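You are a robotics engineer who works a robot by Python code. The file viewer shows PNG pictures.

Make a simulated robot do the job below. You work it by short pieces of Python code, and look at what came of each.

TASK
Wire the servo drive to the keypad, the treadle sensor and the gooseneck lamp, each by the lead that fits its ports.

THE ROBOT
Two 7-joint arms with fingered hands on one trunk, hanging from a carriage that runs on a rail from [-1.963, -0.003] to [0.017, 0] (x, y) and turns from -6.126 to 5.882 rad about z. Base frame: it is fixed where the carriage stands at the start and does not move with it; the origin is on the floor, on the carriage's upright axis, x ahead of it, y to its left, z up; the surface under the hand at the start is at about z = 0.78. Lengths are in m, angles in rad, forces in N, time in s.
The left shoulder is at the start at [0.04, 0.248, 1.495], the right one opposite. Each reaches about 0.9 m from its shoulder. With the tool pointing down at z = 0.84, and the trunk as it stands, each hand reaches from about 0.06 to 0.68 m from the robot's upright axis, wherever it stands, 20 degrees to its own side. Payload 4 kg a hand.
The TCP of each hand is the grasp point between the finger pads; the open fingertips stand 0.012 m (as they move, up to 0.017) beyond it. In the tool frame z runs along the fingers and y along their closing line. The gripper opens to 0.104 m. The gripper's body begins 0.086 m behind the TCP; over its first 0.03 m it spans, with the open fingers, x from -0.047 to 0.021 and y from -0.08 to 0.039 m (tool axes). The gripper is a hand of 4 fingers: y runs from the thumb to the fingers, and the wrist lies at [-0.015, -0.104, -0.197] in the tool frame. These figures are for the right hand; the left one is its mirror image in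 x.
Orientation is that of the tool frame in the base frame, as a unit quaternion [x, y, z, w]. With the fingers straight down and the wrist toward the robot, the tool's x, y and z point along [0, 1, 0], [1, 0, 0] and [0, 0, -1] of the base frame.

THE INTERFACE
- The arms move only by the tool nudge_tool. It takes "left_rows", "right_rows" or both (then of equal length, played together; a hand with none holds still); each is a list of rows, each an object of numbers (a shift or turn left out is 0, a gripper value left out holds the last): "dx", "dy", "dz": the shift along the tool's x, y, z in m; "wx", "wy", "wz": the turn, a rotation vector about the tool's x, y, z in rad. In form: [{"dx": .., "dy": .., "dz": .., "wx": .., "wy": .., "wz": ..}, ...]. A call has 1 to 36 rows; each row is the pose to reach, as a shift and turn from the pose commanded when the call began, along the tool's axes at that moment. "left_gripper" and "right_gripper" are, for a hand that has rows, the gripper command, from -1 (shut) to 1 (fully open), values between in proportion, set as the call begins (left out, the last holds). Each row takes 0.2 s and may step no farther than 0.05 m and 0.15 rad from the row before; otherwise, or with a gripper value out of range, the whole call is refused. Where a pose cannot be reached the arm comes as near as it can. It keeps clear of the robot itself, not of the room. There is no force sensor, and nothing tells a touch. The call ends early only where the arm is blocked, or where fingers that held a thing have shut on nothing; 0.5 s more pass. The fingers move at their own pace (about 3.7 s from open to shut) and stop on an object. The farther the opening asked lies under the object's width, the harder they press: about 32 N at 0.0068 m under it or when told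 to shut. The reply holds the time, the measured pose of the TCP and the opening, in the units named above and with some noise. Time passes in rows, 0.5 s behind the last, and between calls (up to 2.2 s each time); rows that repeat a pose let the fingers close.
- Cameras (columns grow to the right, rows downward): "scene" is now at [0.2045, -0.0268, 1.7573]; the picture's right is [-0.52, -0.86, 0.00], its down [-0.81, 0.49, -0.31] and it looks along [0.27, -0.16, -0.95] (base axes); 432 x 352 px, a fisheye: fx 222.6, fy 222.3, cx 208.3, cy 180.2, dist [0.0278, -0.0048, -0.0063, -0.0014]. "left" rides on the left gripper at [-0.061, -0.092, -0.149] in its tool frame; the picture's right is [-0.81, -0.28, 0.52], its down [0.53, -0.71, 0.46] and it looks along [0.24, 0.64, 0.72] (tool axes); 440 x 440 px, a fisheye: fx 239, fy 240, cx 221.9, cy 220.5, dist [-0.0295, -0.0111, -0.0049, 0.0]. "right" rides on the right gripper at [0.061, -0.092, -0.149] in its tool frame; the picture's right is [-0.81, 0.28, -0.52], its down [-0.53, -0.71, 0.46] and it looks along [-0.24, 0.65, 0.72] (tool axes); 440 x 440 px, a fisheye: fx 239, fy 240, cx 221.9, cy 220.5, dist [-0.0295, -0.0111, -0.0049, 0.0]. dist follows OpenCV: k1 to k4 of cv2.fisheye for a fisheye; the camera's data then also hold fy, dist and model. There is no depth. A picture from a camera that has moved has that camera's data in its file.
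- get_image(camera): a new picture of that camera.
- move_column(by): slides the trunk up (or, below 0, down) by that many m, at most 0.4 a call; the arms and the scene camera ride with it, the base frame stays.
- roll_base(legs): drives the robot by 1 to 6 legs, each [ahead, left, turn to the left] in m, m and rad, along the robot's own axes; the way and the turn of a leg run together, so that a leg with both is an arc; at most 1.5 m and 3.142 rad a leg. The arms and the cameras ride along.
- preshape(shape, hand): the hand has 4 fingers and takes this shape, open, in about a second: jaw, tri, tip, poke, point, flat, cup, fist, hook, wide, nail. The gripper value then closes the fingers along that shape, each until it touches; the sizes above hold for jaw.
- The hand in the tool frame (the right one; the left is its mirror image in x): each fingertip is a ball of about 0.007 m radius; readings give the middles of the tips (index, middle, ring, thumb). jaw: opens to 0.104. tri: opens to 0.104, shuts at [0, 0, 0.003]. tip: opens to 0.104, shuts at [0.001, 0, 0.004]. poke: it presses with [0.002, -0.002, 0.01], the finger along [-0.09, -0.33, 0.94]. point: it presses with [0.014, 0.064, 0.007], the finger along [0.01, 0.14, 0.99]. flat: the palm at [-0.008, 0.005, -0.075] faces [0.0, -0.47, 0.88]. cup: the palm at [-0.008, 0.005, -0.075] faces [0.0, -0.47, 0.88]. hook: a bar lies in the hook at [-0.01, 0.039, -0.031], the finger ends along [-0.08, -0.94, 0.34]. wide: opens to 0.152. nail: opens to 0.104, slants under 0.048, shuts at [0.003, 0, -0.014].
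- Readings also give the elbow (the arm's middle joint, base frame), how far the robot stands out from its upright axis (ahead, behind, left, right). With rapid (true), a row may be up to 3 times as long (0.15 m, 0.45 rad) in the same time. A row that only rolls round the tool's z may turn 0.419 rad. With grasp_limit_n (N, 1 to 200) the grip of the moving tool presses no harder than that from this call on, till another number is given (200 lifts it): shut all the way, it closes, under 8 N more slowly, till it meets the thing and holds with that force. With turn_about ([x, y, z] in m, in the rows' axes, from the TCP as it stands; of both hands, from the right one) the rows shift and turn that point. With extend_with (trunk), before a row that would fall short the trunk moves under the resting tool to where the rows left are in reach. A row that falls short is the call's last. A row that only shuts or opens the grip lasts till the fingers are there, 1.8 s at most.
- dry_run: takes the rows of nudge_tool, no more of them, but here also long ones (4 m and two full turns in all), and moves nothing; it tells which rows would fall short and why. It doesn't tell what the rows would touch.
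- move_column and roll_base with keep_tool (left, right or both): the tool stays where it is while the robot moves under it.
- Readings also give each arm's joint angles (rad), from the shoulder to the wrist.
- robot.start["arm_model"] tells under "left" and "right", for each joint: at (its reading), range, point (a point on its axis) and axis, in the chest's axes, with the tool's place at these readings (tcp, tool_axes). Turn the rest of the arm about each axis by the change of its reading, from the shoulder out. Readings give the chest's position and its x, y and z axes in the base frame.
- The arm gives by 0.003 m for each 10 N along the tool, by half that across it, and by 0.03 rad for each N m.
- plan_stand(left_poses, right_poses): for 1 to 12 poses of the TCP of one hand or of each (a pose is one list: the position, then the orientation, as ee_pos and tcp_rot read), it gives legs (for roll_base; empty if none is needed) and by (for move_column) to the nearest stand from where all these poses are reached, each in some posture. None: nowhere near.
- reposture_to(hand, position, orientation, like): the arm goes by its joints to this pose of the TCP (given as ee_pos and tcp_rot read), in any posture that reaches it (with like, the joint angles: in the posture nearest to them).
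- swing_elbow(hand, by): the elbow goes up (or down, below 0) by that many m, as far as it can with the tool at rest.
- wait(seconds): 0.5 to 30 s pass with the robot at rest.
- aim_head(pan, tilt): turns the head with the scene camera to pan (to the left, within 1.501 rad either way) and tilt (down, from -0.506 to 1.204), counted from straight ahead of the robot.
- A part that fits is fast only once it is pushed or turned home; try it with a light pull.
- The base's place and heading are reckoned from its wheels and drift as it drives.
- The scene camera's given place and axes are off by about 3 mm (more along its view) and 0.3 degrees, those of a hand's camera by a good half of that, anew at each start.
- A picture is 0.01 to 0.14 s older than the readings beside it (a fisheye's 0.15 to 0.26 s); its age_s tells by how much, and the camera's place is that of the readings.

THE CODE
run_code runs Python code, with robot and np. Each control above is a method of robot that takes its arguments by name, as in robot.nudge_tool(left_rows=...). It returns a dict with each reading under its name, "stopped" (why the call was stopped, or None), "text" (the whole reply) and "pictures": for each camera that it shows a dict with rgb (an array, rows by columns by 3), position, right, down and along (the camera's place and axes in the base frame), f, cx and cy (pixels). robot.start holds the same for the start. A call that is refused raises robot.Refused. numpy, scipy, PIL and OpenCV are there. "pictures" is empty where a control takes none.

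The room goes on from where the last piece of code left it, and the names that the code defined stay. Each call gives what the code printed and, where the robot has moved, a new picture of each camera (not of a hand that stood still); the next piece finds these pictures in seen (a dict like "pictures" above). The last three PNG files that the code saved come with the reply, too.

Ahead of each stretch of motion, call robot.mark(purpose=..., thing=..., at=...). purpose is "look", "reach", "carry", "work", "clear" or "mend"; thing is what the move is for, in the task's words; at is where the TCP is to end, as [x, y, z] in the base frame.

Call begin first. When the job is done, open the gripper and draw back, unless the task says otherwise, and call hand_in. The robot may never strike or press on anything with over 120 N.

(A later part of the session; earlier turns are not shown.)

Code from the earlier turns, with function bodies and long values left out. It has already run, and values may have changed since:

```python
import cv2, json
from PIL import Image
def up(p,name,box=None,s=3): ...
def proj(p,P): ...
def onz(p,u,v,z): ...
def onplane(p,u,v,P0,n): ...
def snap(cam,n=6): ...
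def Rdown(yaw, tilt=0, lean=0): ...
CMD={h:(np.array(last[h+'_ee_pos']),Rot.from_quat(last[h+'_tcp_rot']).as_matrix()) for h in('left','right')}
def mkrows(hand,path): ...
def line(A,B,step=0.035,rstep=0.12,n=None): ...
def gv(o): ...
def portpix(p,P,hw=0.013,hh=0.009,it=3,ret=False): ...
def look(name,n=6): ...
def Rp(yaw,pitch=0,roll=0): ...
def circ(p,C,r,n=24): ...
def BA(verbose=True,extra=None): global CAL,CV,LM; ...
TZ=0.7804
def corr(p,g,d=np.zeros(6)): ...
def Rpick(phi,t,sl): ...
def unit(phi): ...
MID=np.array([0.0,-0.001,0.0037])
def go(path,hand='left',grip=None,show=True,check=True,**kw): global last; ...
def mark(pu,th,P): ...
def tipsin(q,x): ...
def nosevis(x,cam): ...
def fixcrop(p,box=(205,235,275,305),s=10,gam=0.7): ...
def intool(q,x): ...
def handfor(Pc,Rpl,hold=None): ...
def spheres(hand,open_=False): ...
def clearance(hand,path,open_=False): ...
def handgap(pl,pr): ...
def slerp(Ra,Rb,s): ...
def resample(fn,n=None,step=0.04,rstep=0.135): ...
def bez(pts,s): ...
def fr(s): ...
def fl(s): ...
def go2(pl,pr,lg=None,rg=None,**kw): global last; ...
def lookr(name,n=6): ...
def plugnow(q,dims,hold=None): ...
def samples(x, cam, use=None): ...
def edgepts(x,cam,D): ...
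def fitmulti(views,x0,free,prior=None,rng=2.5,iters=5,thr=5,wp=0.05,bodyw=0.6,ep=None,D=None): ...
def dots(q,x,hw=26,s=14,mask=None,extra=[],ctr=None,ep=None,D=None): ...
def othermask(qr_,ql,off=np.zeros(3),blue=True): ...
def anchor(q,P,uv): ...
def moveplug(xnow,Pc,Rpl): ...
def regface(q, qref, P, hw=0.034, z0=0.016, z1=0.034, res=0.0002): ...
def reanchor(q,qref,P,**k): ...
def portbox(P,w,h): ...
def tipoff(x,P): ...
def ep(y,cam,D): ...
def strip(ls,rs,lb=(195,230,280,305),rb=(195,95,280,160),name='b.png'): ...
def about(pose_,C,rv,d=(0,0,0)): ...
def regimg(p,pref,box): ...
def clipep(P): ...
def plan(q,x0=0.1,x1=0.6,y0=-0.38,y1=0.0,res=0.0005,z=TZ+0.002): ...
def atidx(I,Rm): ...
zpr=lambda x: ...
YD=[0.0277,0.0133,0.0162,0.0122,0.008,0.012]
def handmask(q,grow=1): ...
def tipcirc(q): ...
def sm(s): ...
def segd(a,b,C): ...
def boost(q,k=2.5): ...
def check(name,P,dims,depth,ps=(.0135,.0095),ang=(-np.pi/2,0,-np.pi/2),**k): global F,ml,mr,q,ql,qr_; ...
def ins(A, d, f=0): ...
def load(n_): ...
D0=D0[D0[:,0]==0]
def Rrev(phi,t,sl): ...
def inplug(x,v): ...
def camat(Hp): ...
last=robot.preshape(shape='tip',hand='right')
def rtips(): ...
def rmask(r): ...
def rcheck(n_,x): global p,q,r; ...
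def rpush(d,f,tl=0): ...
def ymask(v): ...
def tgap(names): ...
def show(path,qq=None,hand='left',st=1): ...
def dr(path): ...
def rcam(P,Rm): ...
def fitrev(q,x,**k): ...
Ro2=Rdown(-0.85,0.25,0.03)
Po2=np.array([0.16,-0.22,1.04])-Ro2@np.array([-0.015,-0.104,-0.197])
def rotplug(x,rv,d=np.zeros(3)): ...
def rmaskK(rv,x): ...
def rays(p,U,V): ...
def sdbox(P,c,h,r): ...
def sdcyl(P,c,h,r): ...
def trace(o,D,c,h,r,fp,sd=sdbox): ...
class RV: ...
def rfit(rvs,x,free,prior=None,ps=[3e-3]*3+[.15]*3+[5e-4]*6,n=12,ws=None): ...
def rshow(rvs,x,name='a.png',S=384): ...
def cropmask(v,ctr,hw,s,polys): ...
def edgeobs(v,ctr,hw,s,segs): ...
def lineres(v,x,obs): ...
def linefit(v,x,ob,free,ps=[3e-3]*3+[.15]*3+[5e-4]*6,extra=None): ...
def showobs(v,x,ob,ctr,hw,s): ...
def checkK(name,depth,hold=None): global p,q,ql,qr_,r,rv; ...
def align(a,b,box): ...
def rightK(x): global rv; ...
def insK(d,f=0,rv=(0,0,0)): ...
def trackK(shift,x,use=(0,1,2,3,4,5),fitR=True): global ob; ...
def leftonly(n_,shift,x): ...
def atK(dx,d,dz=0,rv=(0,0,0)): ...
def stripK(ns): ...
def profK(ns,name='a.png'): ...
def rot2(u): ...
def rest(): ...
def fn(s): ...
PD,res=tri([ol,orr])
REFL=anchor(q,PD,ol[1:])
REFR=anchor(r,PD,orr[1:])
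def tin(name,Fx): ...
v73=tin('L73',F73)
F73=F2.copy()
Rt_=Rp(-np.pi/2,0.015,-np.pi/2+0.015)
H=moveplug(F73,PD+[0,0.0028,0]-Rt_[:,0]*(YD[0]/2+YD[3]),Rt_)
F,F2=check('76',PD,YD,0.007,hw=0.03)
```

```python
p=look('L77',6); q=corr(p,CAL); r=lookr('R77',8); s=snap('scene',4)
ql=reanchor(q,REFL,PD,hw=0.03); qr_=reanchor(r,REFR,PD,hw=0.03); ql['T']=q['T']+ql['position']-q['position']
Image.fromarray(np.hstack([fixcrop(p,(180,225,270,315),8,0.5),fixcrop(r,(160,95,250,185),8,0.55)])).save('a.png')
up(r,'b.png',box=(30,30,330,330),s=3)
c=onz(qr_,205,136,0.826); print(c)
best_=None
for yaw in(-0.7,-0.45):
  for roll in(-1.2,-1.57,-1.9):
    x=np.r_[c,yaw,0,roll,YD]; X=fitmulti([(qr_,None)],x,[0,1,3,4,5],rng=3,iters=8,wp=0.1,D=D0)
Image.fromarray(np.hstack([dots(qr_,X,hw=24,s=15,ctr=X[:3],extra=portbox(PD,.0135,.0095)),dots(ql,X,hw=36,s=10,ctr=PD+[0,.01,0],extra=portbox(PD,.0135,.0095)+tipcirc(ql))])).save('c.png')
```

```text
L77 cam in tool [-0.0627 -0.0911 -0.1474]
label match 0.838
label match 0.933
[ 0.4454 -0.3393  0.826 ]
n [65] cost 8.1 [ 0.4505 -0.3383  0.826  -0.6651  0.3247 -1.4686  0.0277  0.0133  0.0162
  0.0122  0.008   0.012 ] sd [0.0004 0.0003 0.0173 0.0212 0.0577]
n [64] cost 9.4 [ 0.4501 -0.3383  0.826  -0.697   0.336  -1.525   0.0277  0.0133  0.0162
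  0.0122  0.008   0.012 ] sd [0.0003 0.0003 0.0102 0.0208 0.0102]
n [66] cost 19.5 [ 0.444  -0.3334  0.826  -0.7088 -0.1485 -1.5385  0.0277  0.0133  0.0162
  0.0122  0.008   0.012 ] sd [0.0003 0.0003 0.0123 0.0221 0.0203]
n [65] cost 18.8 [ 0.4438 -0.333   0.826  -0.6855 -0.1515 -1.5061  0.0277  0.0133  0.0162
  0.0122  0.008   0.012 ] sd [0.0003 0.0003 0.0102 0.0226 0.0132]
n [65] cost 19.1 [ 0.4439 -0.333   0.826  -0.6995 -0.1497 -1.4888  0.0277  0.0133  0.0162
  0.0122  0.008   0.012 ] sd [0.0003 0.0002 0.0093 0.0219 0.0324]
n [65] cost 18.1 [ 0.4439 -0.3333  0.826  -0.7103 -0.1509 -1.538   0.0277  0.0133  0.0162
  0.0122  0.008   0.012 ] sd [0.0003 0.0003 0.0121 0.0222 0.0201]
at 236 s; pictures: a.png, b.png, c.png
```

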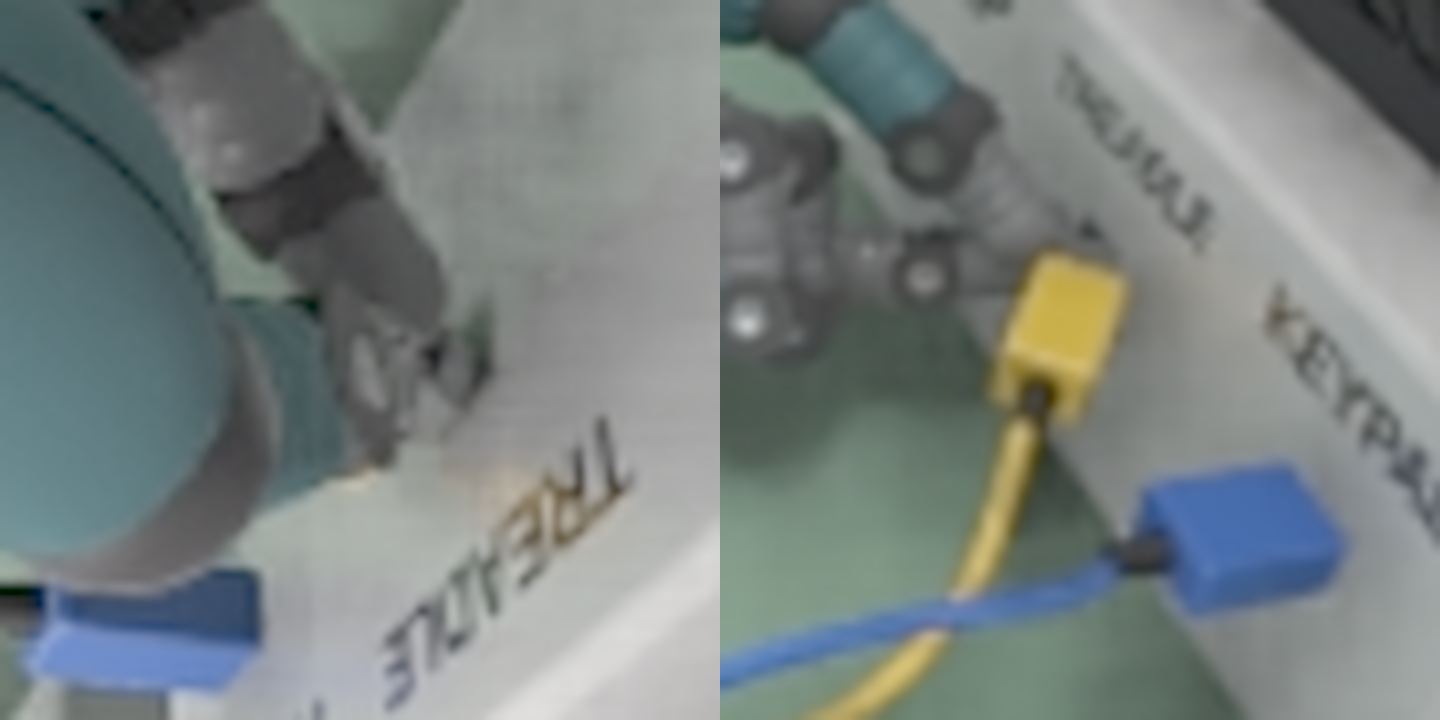

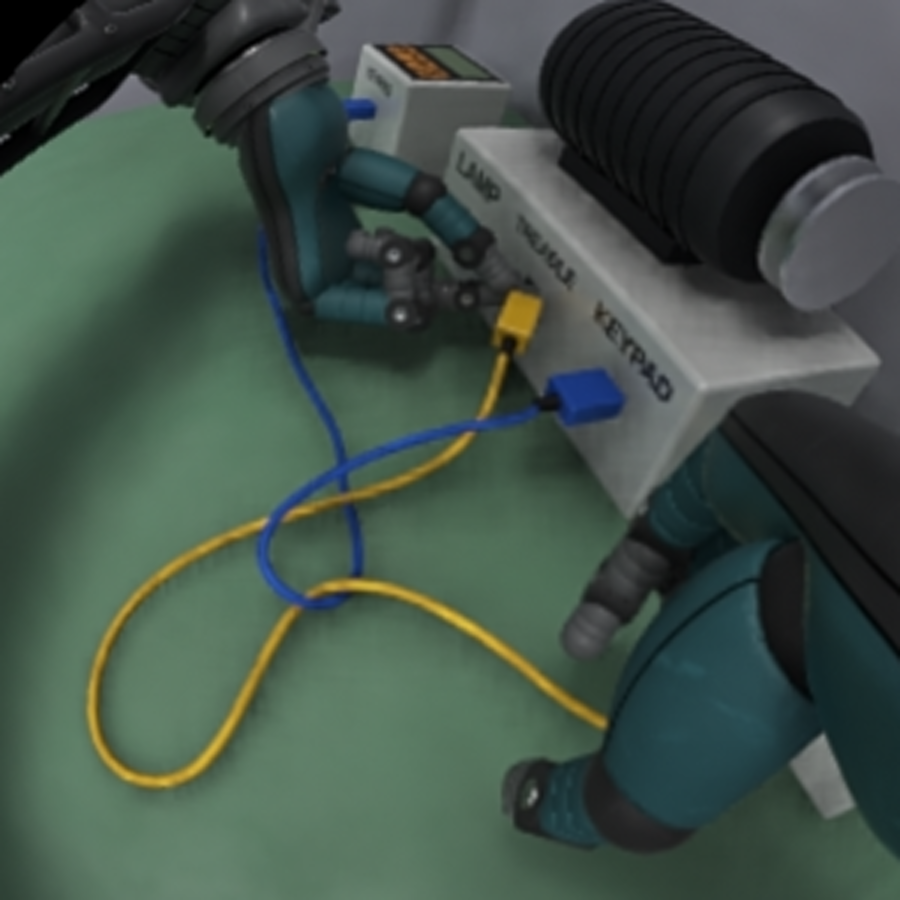

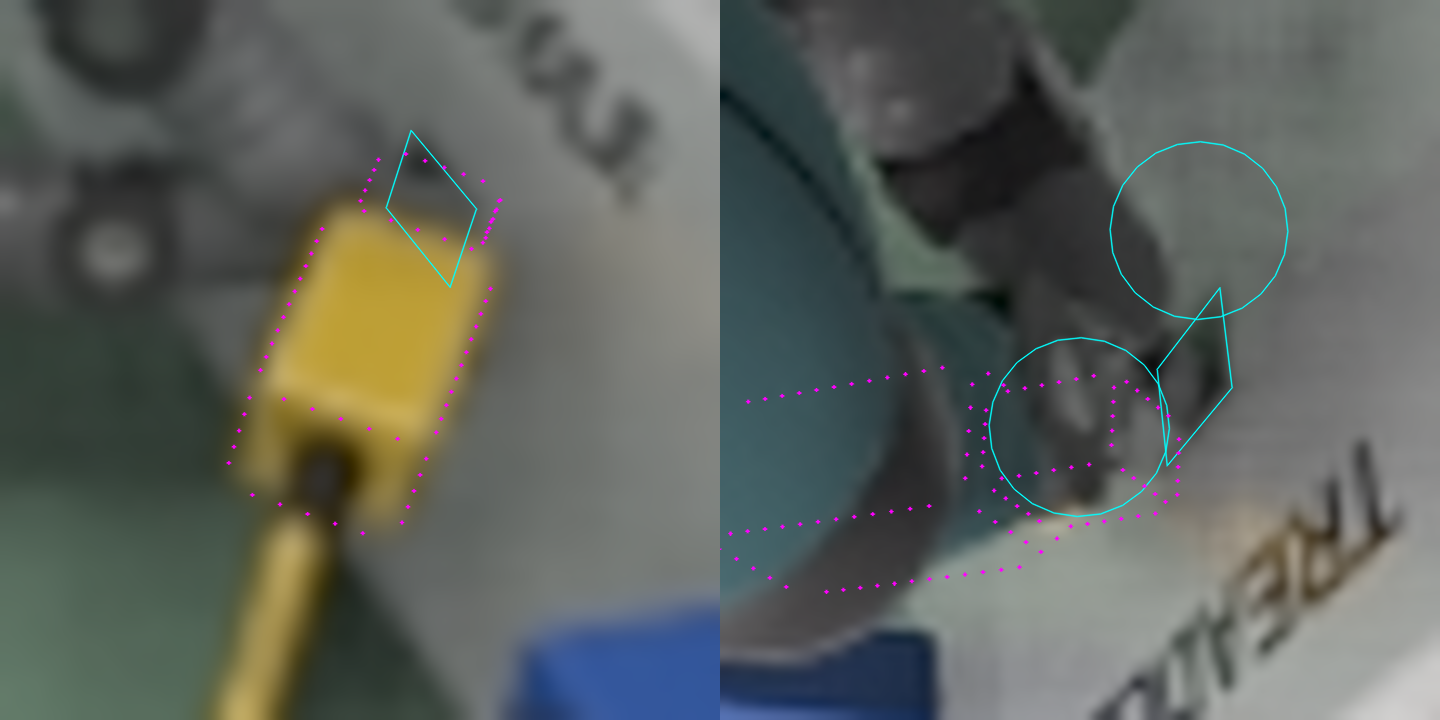

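```python
P0,R0c=CMD['left']
Pb=P0+[0.013,0.012,0]
mark('mend','treadle lead (yellow), plug at the servo drive',Pb)
go([(P0+[0.002,0.003,0],R0c),(P0+[0.006,0.007,0],R0c),(Pb,R0c)])
go([(Pb,R0c)],grip=gv(0.028),grasp_limit_n=8)
p=look('L78',5); q=corr(p,CAL); r=lookr('R78',6)
Image.fromarray(np.hstack([fixcrop(p,(180,225,290,335),7,0.5),fixcrop(r,(150,85,260,195),7,0.55)])).save('a.png')
```

```text
t 236.7 stopped None pos [ 0.4857 -0.3295  0.8272] err mm [ 1.7 -1.7  0.5] rot err [ 0.0027  0.0001 -0.0044] open 0.0 
 q [-0.021, 0.536, 0.682, 1.223, 1.234, -1.689, 1.705] elbow [0.3157, 0.0159, 0.9849] chest [-0.1188, -0.0004, 1.2562] tips [-0.0045, -0.0007, 0.0022] [0.0049, -0.0001, -0.0002]
t 238.0 stopped None pos [ 0.4857 -0.3295  0.8273] err mm [ 1.7 -1.7  0.6] rot err [ 0.0015  0.0002 -0.0012] open 0.0298 
 q [-0.021, 0.536, 0.682, 1.223, 1.234, -1.689, 1.707] elbow [0.3157, 0.0159, 0.9849] chest [-0.1188, -0.0004, 1.2562] tips [-0.0003, 0.0208, 0.0044] [0.001, -0.0222, 0.0027]
L78 cam in tool [-0.0611 -0.0907 -0.1487]
at 238 s; pictures: scene, left, a.png
```

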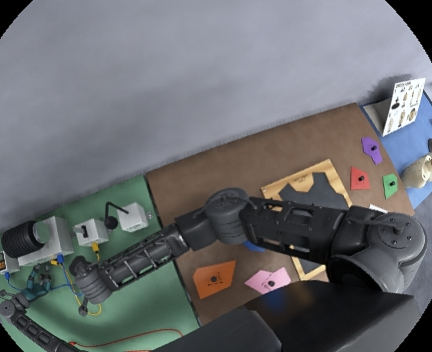

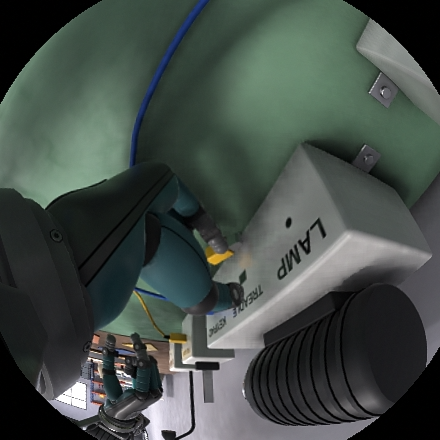

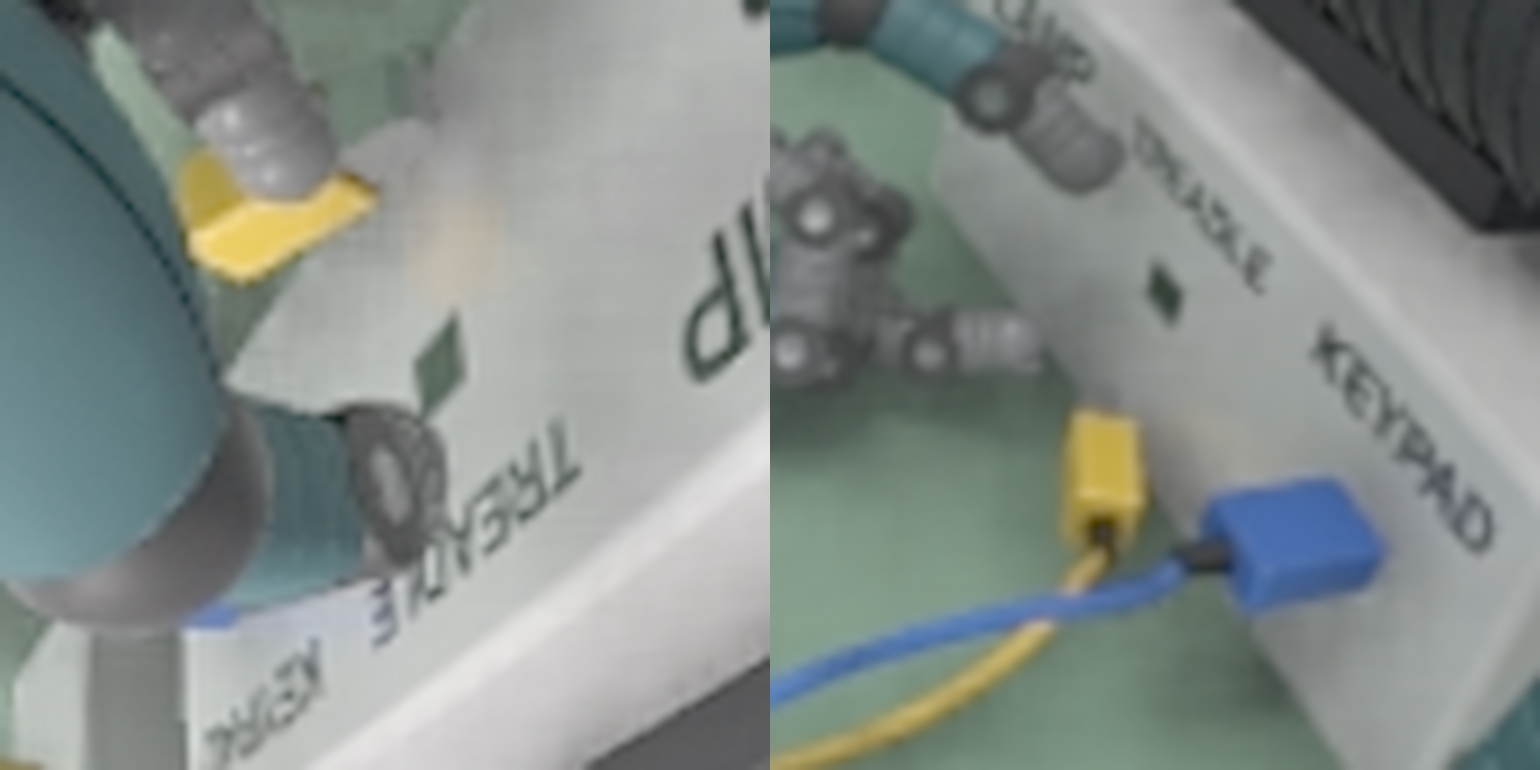

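```python
ql=reanchor(q,REFL,PD,hw=0.03) ; ql=anchor(q,PD,portpix(q,PD,hw=0.009,hh=0.007)[1:]); qr_=reanchor(r,REFR,PD,hw=0.03); print(ql['position']-q['position'])
c=onz(qr_,197.5,153,TZ+0.009); print(c)
x=np.r_[c,-0.5,0,0,YD]; mr=othermask(qr_,q,np.zeros(3))
Y78=fitmulti([(qr_,mr)],x,[0,1,3],rng=3,iters=8,D=D0)
Image.fromarray(np.hstack([dots(qr_,Y78,hw=24,s=15,ctr=Y78[:3]),dots(ql,Y78,hw=36,s=10,ctr=Y78[:3])])).save('a.png')
Image.fromarray(plan(qr_,0.2,0.62,-0.4,0.0,0.0005)).save('b.png')
up(r,'c.png',box=(30,30,330,330),s=3)
```

```text
label match 0.616
label match 0.865
[ 0.0008 -0.0008 -0.0006]
[ 0.4518 -0.341   0.7894]
n [52] cost 16.3 [ 0.4504 -0.3383  0.7894 -0.4314  0.      0.      0.0277  0.0133  0.0162
  0.0122  0.008   0.012 ] sd [0.0003 0.0002 0.0172]
at 238 s; pictures: a.png, b.png, c.png
```

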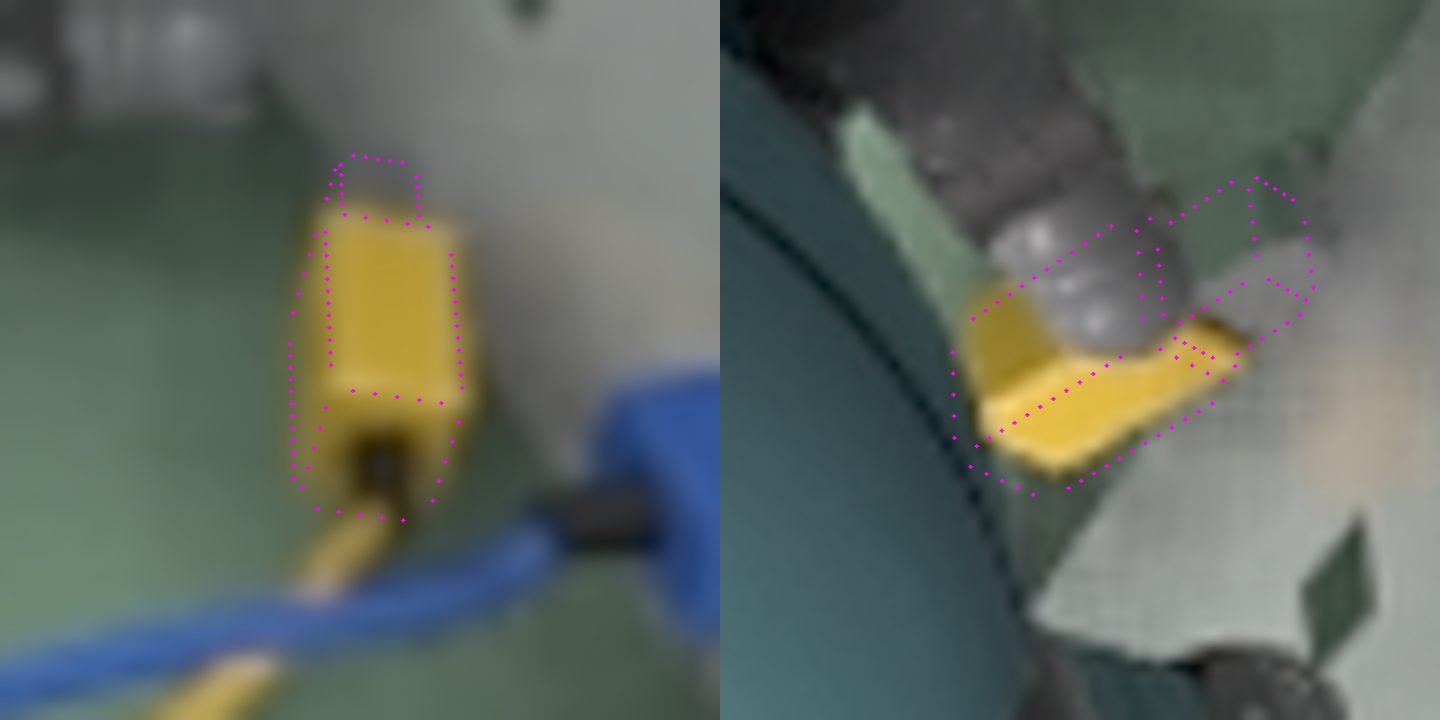

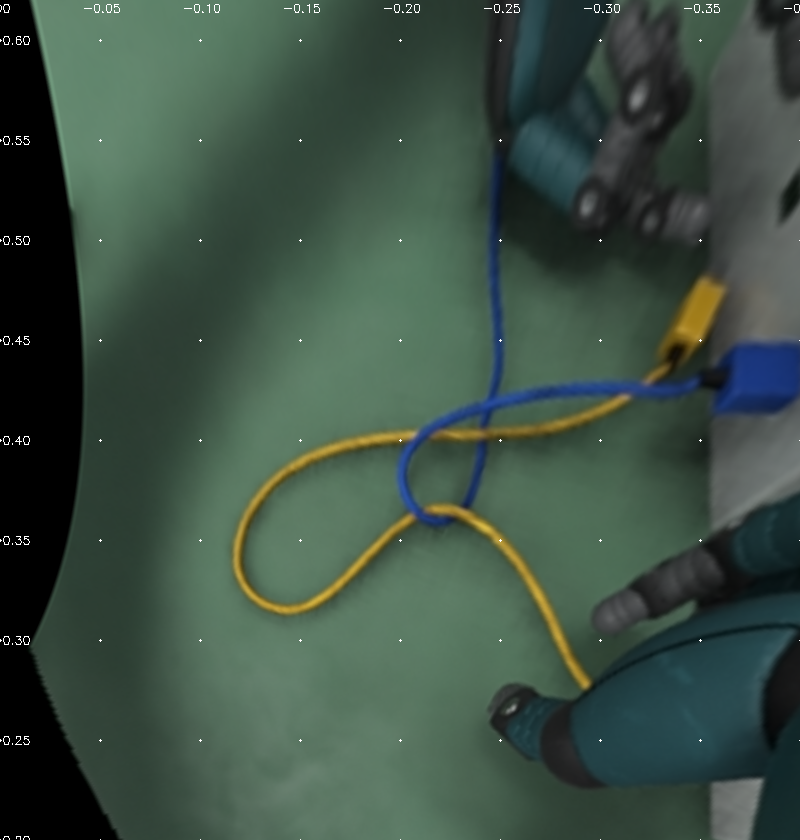

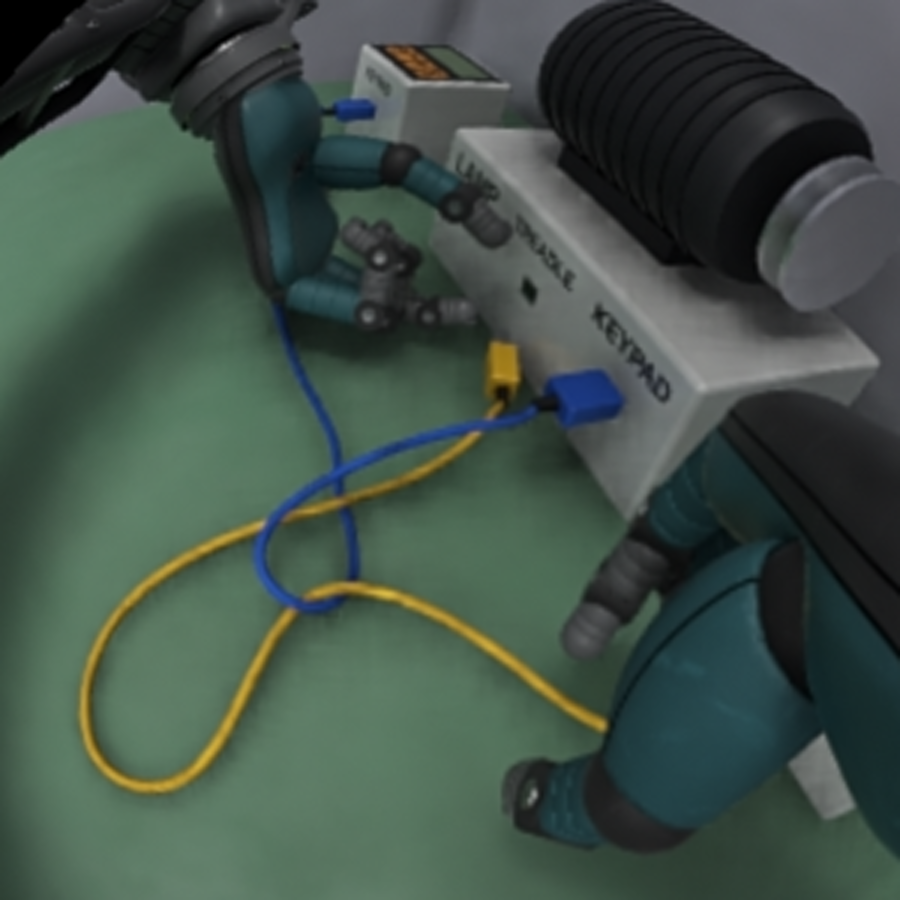

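```python
ml=handmask(q); cv2.circle(ml,tuple(np.round(proj(q,q['T']+q['Rt']@q['tips'][0])).astype(int)),12,1,-1); ml[:,:207]=1
Y78=fitmulti([(qr_,mr),(ql,ml)],Y78,[0,1,2,3],rng=3,iters=8)
print('in the left arm frame',Y78[:3]-(ql['position']-q['position']),'port',PD-(ql['position']-q['position']),'T-cmd',q['T']-CMD['left'][0])
Rs=Rdown(0.06,-0.6,0); TH=np.array([0,-0.047,0.0025])
def atth(P): return (np.array(P)-Rs@TH,Rs)
S0=np.array([0.4265,-0.3415,TZ+0.0105])
P0,R0c=CMD['left']; Hu=atth(S0+[0.003,0.006,0.022])
pl=resample(lambda s:(bez([P0,P0+[0.01,0.02,0.015],Hu[0]+[0.012,0.012,0.015],Hu[0]],s),slerp(R0c,Rs,s)),step=0.02,rstep=0.14)
print(len(pl),clearance('left',pl),handgap(pl,[CMD['right']]*len(pl)),clearance('left',[atth(S0)]),handgap([atth(S0)],[CMD['right']]))
for k,(P,Rm) in enumerate(pl):
    o=min(0.08,0.03+0.028*(0.2*(k+1)+0.27))/2+0.007; print((P+Rm@[0,o,0.003]).round(3),(P+Rm@[0,-o,0.003]).round(3))
print(robot.dry_run(left_rows=mkrows('left',pl+[atth(S0)]))['text'])
```

```text
n [64, 52] cost 52.7 [ 0.453  -0.3403  0.7864 -0.4396  0.      0.      0.0277  0.0133  0.0162
  0.0122  0.008   0.012 ] sd [0.0002 0.0001 0.0001 0.0068]
in the left arm frame [ 0.4523 -0.3395  0.787 ] port [ 0.4665 -0.3523  0.8261] T-cmd [ 0.0018 -0.0016 -0.0005]
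12 {'drive': 0.013, 'motor': 0.044, 'table': 0.017} 0.042 {'drive': 0.007, 'table': 0.003} 0.029
[ 0.486 -0.32   0.801] [ 0.483 -0.332  0.857]
[ 0.492 -0.315  0.801] [ 0.48  -0.329  0.861]
[ 0.498 -0.313  0.801] [ 0.476 -0.328  0.864]
[ 0.504 -0.311  0.8  ] [ 0.471 -0.327  0.864]
[ 0.51 -0.31  0.8 ] [ 0.465 -0.327  0.863]
[ 0.516 -0.311  0.8  ] [ 0.458 -0.328  0.861]
[ 0.521 -0.312  0.8  ] [ 0.451 -0.329  0.856]
[ 0.525 -0.315  0.802] [ 0.445 -0.33   0.85 ]
[ 0.526 -0.318  0.805] [ 0.441 -0.331  0.841]
[ 0.526 -0.322  0.807] [ 0.436 -0.333  0.832]
[ 0.525 -0.326  0.81 ] [ 0.433 -0.334  0.822]
[ 0.523 -0.33   0.812] [ 0.43  -0.336  0.812]
every row is in reach
left fingertips at the last pose, as now bent (base frame): [[0.495, -0.339, 0.79], [0.468, -0.305, 0.827], [0.464, -0.287, 0.826], [0.452, -0.341, 0.791]]
at 238 s; pictures: scene
```

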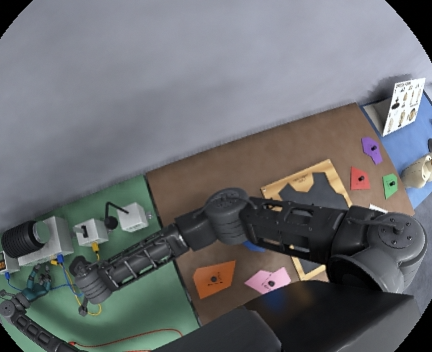

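```python
pr=line(CMD['right'],(Po2+[-0.035,0,0],Ro2),n=len(pl))
mark('mend','treadle lead (yellow), fallen plug',Hu[0])
go2(pl,pr,lg=gv(0.08),grasp_limit_n=14)
p=look('L79',5); q=corr(p,CAL); r=lookr('R79',6); print(last['left_fingertips'])
ol=portpix(q,PD); print('port by left',onplane(q,*ol[1:],PD,np.array([0,1.,0])))
thumb=q['T']+q['Rt']@q['tips'][3]; print('thumb',thumb)
Y79=fitmulti([(q,handmask(q))],np.r_[0.4523,-0.3395,TZ+0.008,Y78[3:]],[0,1,3],rng=3.5,iters=8)
Image.fromarray(np.hstack([dots(q,Y79,hw=55,s=7,ctr=Y79[:3],extra=tipcirc(q)+circ(q,S0,0.007)),dots(r,Y79,hw=35,s=11,ctr=Y79[:3]+[0,0,0.01],extra=circ(r,thumb,0.007)+circ(r,S0,0.007))])).save('a.png')
```

```text
t 241.0 None [] [-0.1188, -0.0004, 1.2566]
left [ 0.4784 -0.3328  0.8162] [ 2.1 -1.5  1.2] [ 0.0072 -0.005  -0.0051] 0.0784 [-0.436, 0.443, 0.307, 1.962, -0.112, -1.016, 1.745] [0.2614, 0.1222, 0.9778]
right [ 0.2368 -0.2513  0.8492] [-0.6  0.8 -0.6] [-0.0039  0.0061 -0.0025] 0.0359 [0.738, -0.218, -1.532, 1.457, 0.278, -1.196, 1.21] [-0.2216, -0.2718, 1.0277]
L79 cam in tool [-0.0614 -0.0926 -0.1483]
[[-0.0007, 0.0474, 0.004], [0.0094, -0.0042, -0.0464], [0.0241, -0.007, -0.0554], [-0.0002, -0.0472, 0.0032]]
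port by left [ 0.4672 -0.3531  0.8263]
thumb [ 0.4308 -0.338   0.8133]
n [37] cost 20.7 [ 0.4515 -0.3391  0.7884 -0.4479  0.      0.      0.0277  0.0133  0.0162
  0.0122  0.008   0.012 ] sd [0.0002 0.0001 0.0088]
at 241 s; pictures: scene, right, left, a.png
```

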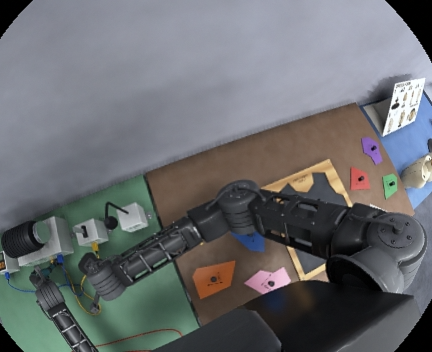

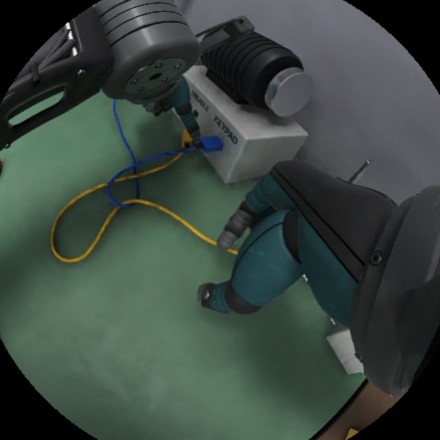

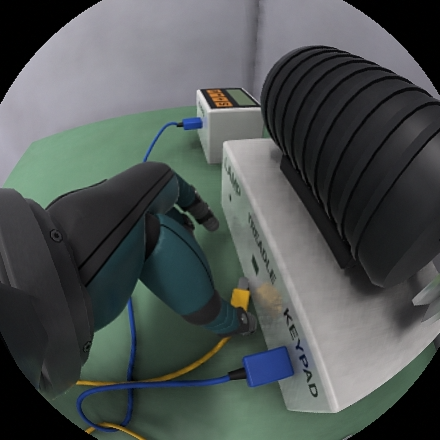

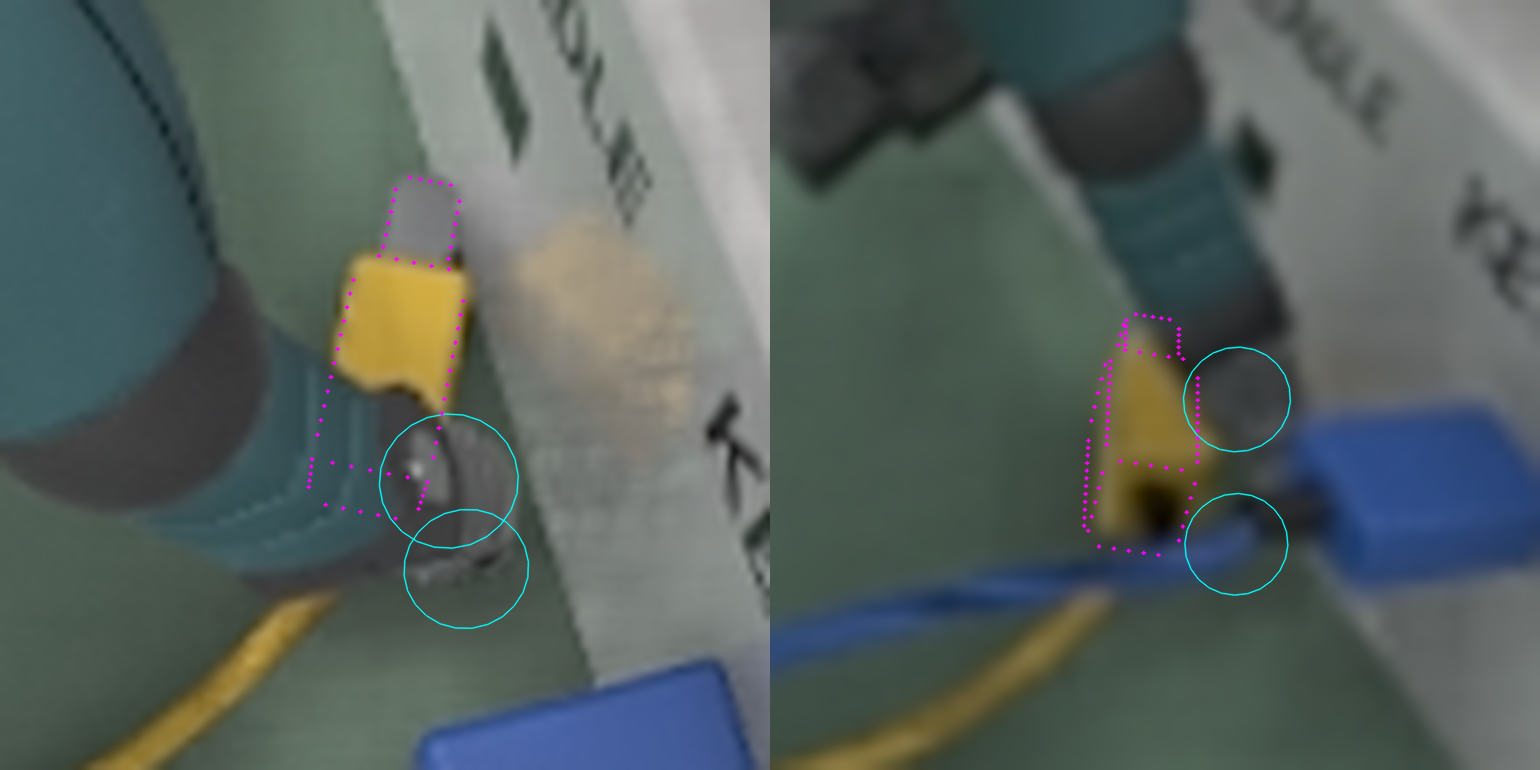

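```python
e_=np.array([0.0013,-0.0025,0.0004]); zt=TZ+0.0098
pts=[(0.4255,-0.342,0.805),(0.4245,-0.3425,0.795),(0.4245,-0.3425,zt),(0.428,-0.332,zt),(0.434,-0.321,zt),(0.442,-0.311,zt),(0.452,-0.303,zt),(0.463,-0.297,zt)]
path=[atth(np.array(a)-e_) for a in pts]
mark('mend','treadle lead (yellow), fallen plug',path[-1][0])
go(path)
p=look('L80',5); q=corr(p,CAL); r=lookr('R80',6)
Image.fromarray(np.hstack([fixcrop(p,(170,230,320,380),5,0.6),fixcrop(r,(110,75,235,200),6,0.55)])).save('a.png')
```

```text
t 243.0 stopped None pos [ 0.5094 -0.2915  0.792 ] err mm [ 0.9 -1.2  0.1] rot err [ 0.0071 -0.0015 -0.0032] open 0.0785 
 q [-0.545, 0.466, 0.386, 1.901, -0.047, -0.874, 1.745] elbow [0.2632, 0.1464, 0.9959] chest [-0.1188, -0.0004, 1.2567] tips [-0.0007, 0.0474, 0.004] [-0.0002, -0.0472, 0.0032]
L80 cam in tool [-0.0604 -0.091  -0.148 ]
at 243 s; pictures: scene, left, a.png
```

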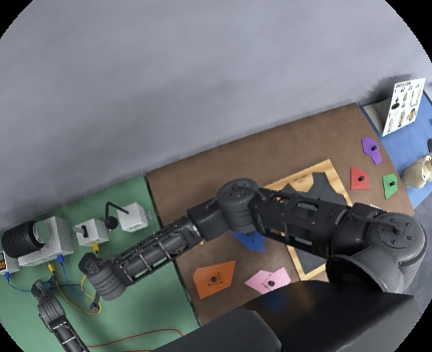

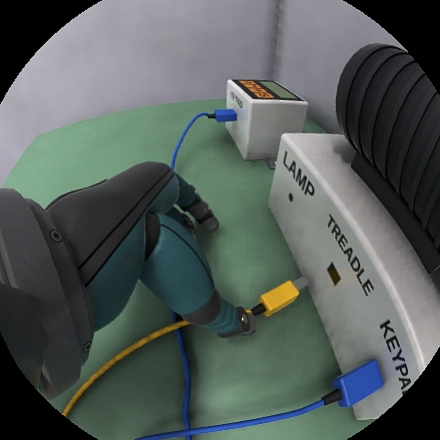

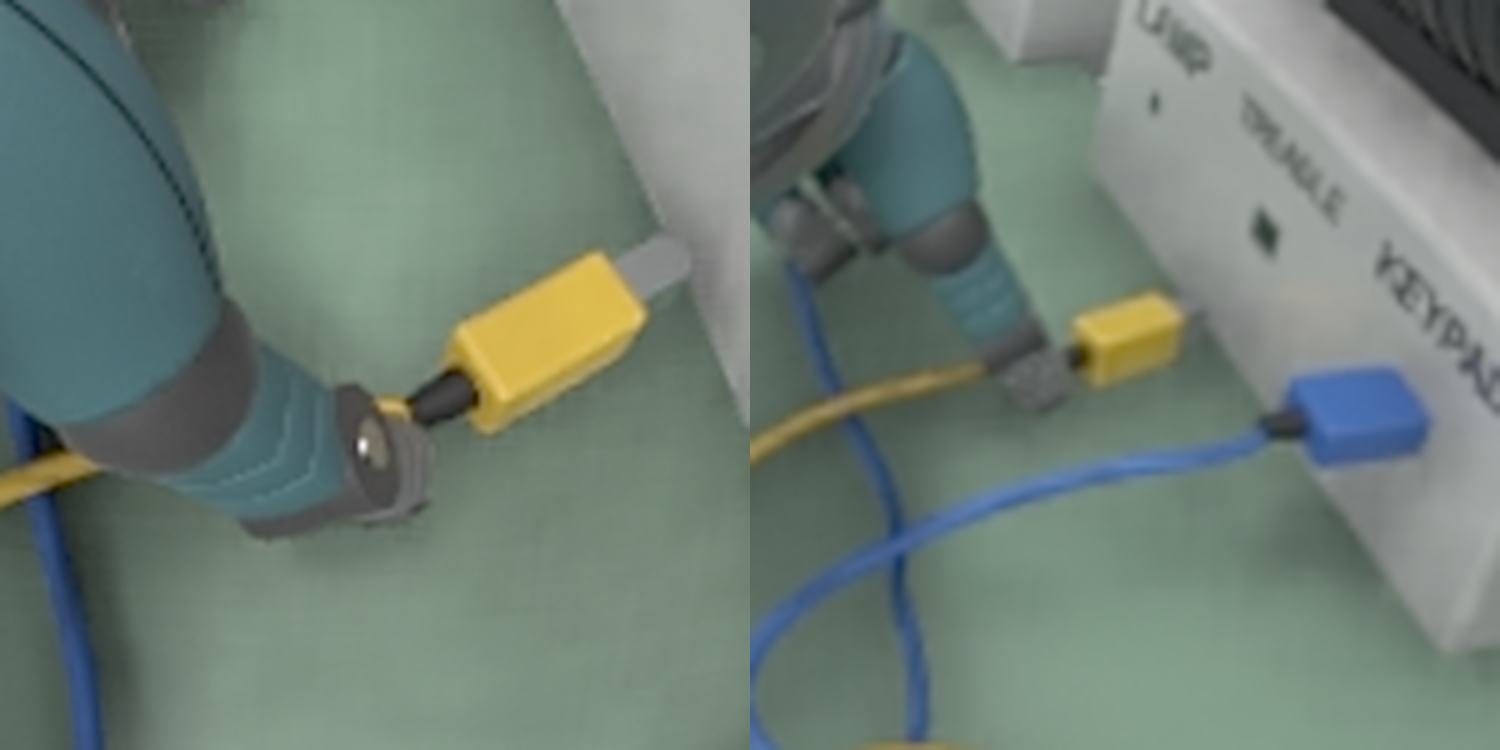

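```python
c=onz(q,279,297,TZ+0.008)
Y80=fitmulti([(q,None)],np.r_[c,-1.42,0,0,YD],[0,1,3],rng=3.5,iters=8)
im0=dots(q,Y80,hw=36,s=10,ctr=Y80[:3])
phi=Y80[3]+0.04; ax,nn=unit(phi)
Rg=Rpick(phi,0.8,0.1); Pg=np.r_[Y80[:2],TZ+0.0085]-ax*0.003-Rg@MID-[0.001,-0.0015,0]
P0,R0c=CMD['left']
pl=[(P+[0,0,0.006*np.sin(np.pi*(k+1)/8)],Rm) for k,(P,Rm) in enumerate(line((P0,R0c),(Pg,Rg),n=8))]
print(clearance('left',pl),handgap(pl,[CMD['right']]*8))
mark('mend','treadle lead (yellow), fallen plug',Pg)
go(pl,grip=gv(0.026))
p=look('L81',5); q=corr(p,CAL)
Y81=fitmulti([(q,handmask(q))],Y80,[0,1,3],rng=3.5,iters=8); print(tipsin(q,Y81))
Image.fromarray(np.hstack([im0,dots(q,Y81,hw=36,s=10,mask=handmask(q),extra=tipcirc(q),ctr=Y81[:3])])).save('a.png')
```

```text
n [81] cost 27.3 [ 0.4736 -0.3238  0.7884 -1.2942  0.      0.      0.0277  0.0133  0.0162
  0.0122  0.008   0.012 ] sd [0.0001 0.0001 0.0041]
{'drive': 0.023, 'table': 0.001} 0.016
t 245.2 stopped None pos [ 0.4716 -0.3173  0.7937] err mm [ 0.2 -0.6  2.2] rot err [ 0.0034 -0.0027 -0.0004] open 0.0254 
 q [-0.401, 0.195, 0.25, 1.895, -0.66, -0.979, 2.194] elbow [0.1852, 0.1098, 0.9527] chest [-0.1196, -0.0001, 1.2537] tips [-0.0014, 0.0204, 0.0041] [-0.0014, -0.0215, 0.0031]
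L81 cam in tool [-0.0599 -0.0919 -0.1478]
n [34] cost 21.7 [ 0.4714 -0.3244  0.7884 -1.0996  0.      0.      0.0277  0.0133  0.0162
  0.0122  0.008   0.012 ] sd [0.0002 0.0002 0.0096]
[[ -0.0118  23.2727   3.9209]
 [ -4.2471 -18.3608   1.6145]]
at 245 s; pictures: scene, left, a.png
```

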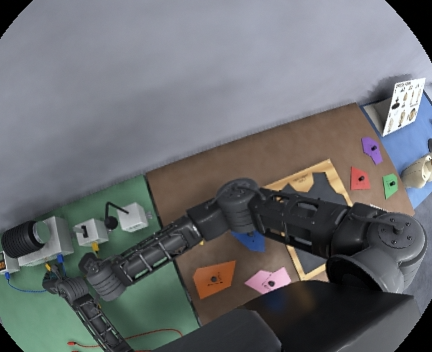

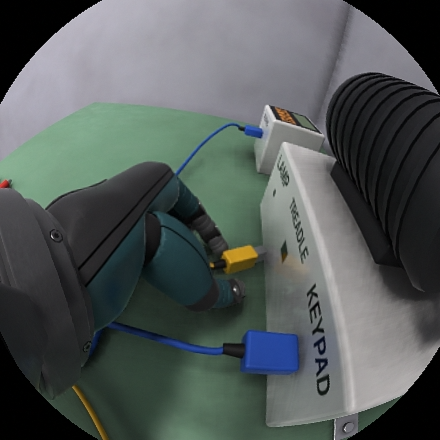

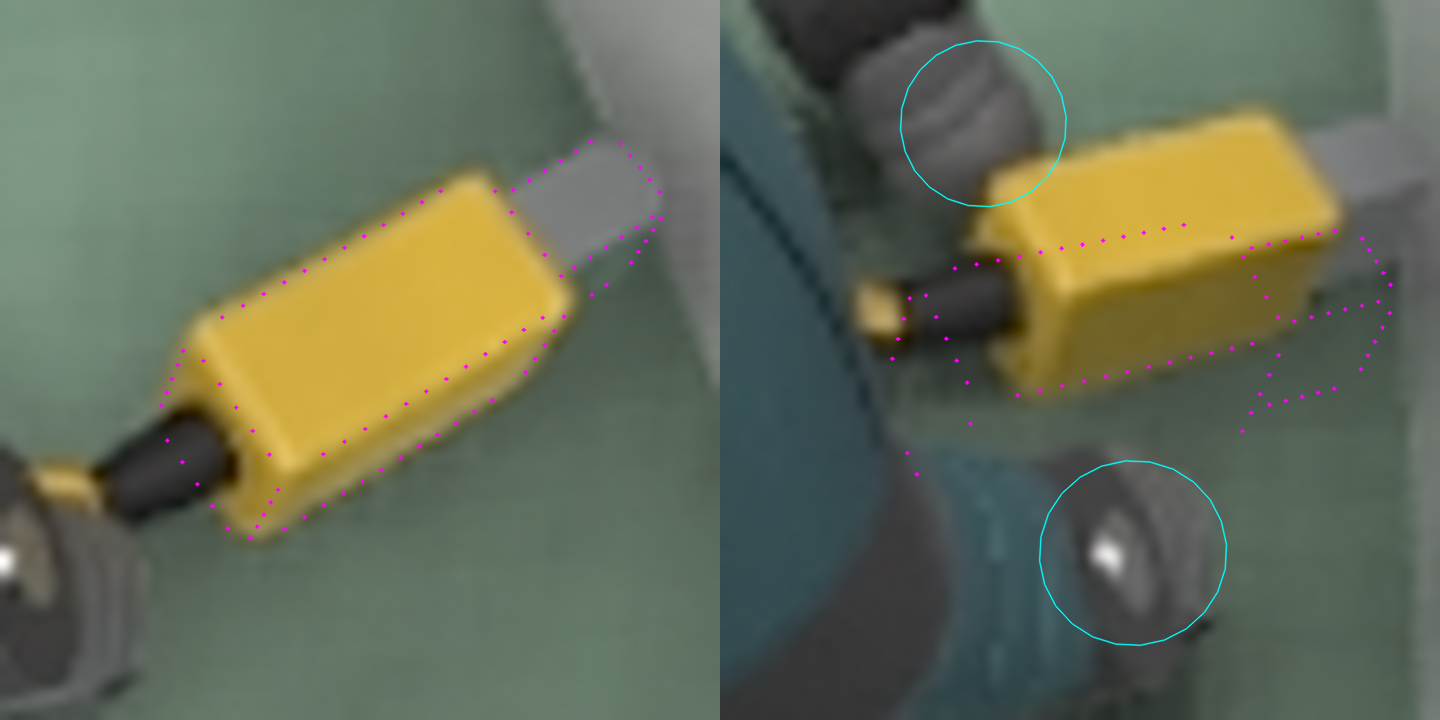

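```python
c=onz(q,239,260,TZ+0.008)
Y81=fitmulti([(q,handmask(q))],np.r_[c,-1.08,0,0,YD],[0,1,3],rng=3.5,iters=8)
Y81=fitmulti([(q,handmask(q))],Y81,[0,1,2,3,4,5],rng=2,iters=6,wp=0.7); print(tipsin(q,Y81))
r=lookr('R81',4)
Image.fromarray(np.hstack([dots(q,Y81,hw=36,s=10,mask=handmask(q),extra=tipcirc(q),ctr=Y81[:3]),fixcrop(r,(60,20,300,260),3)])).save('a.png')
for ph in(Y81[3],Y81[3]-0.08):
    R_=Rpick(ph,0.8,0.1); P_=np.r_[Y81[:2],TZ+0.008]-unit(ph)[0]*0.003-R_@MID
    print(clearance('left',[(P_,R_)]),handgap([(P_,R_)],[CMD['right']]),(P_+spheres('left')[8:12,:3]@R_.T).round(3),P_+R_@[0,-0.021,0.003])
```

```text
n [84] cost 28.2 [ 0.4842 -0.3294  0.7884 -1.0227  0.      0.      0.0277  0.0133  0.0162
  0.0122  0.008   0.012 ] sd [0.0001 0.0001 0.0053]
n [87] cost 22.2 [ 0.4842 -0.3294  0.7886 -1.0352 -0.0193  0.0294  0.0277  0.0133  0.0162
  0.0122  0.008   0.012 ] sd [0.0007 0.0002 0.0007 0.0093 0.0127 0.0113]
[[ -9.2397  14.852    3.4208]
 [-16.1884 -26.4687   2.46  ]]
{'treadle': 0.039, 'drive': 0.013, 'motor': 0.037, 'table': 0.001} -0.015 [[ 0.444 -0.281  0.811]
 [ 0.426 -0.31   0.837]
 [ 0.424 -0.266  0.851]
 [ 0.367 -0.273  0.87 ]] [ 0.4659 -0.3378  0.7875]
{'drive': 0.014, 'motor': 0.045, 'table': 0.001} -0.004 [[ 0.448 -0.278  0.811]
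 [ 0.427 -0.306  0.837]
 [ 0.43  -0.262  0.851]
 [ 0.371 -0.264  0.87 ]] [ 0.4653 -0.3363  0.7875]
at 245 s; pictures: a.png
```

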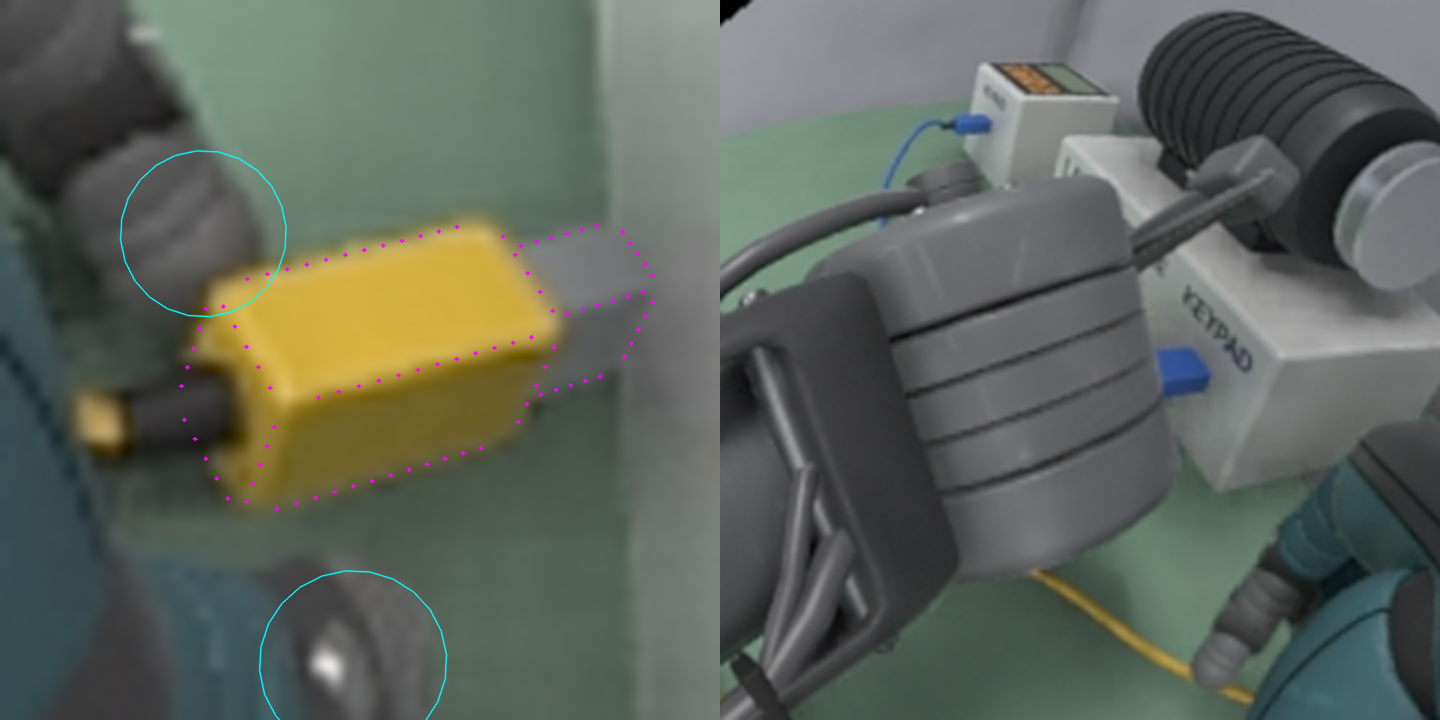

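```python
phi=-1.04; ax,nn=unit(phi)
Rg=Rpick(phi,0.78,0.1); eT=q['T']-CMD['left'][0]; print(eT)
Pg=np.r_[Y81[:2],TZ+0.0092]-ax*0.0035-nn*0.001-Rg@MID-eT
pl=line(CMD['left'],(Pg,Rg),n=3); pr=line(CMD['right'],(Po2+[-0.07,0,0],Ro2),n=2); pr.append(pr[-1])
print(handgap(pl,pr),clearance('right',pr))
go2(pl,pr)
p=look('L82',5); q=corr(p,CAL)
Y82=fitmulti([(q,handmask(q))],Y81,[0,1,3],rng=3.5,iters=8); print(tipsin(q,Y82))
Image.fromarray(dots(q,Y82,hw=36,s=10,mask=handmask(q),extra=tipcirc(q),ctr=Y82[:3])).save('a.png')
```

```text
[ 0.0003 -0.0012  0.0012]
0.017 {'head': 0.044, 'treadle': 0.044}
t 246.3 None [] [-0.1192, 0.0007, 1.2554]
left [ 0.4808 -0.3246  0.7944] [ 0.3 -1.6  3.3] [ 0.0042 -0.0062 -0.0028] 0.0261 [-0.279, 0.234, 0.168, 1.815, -0.724, -1.239, 2.33] [0.204, 0.0722, 0.9469]
right [ 0.2034 -0.2493  0.8493] [ 1.   2.8 -0.5] [-0.0039  0.0061 -0.0025] 0.0359 [0.742, -0.113, -1.548, 1.599, 0.276, -1.227, 1.239] [-0.2541, -0.2847, 1.0209]
L82 cam in tool [-0.0598 -0.0902 -0.148 ]
n [68] cost 24.3 [ 0.4846 -0.3293  0.7886 -1.032  -0.0193  0.0294  0.0277  0.0133  0.0162
  0.0122  0.008   0.012 ] sd [0.0001 0.0001 0.0063]
[[ -3.2369  20.9143   3.7266]
 [ -2.8159 -20.4807   1.6828]]
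at 246 s; pictures: scene, right, left, a.png
```

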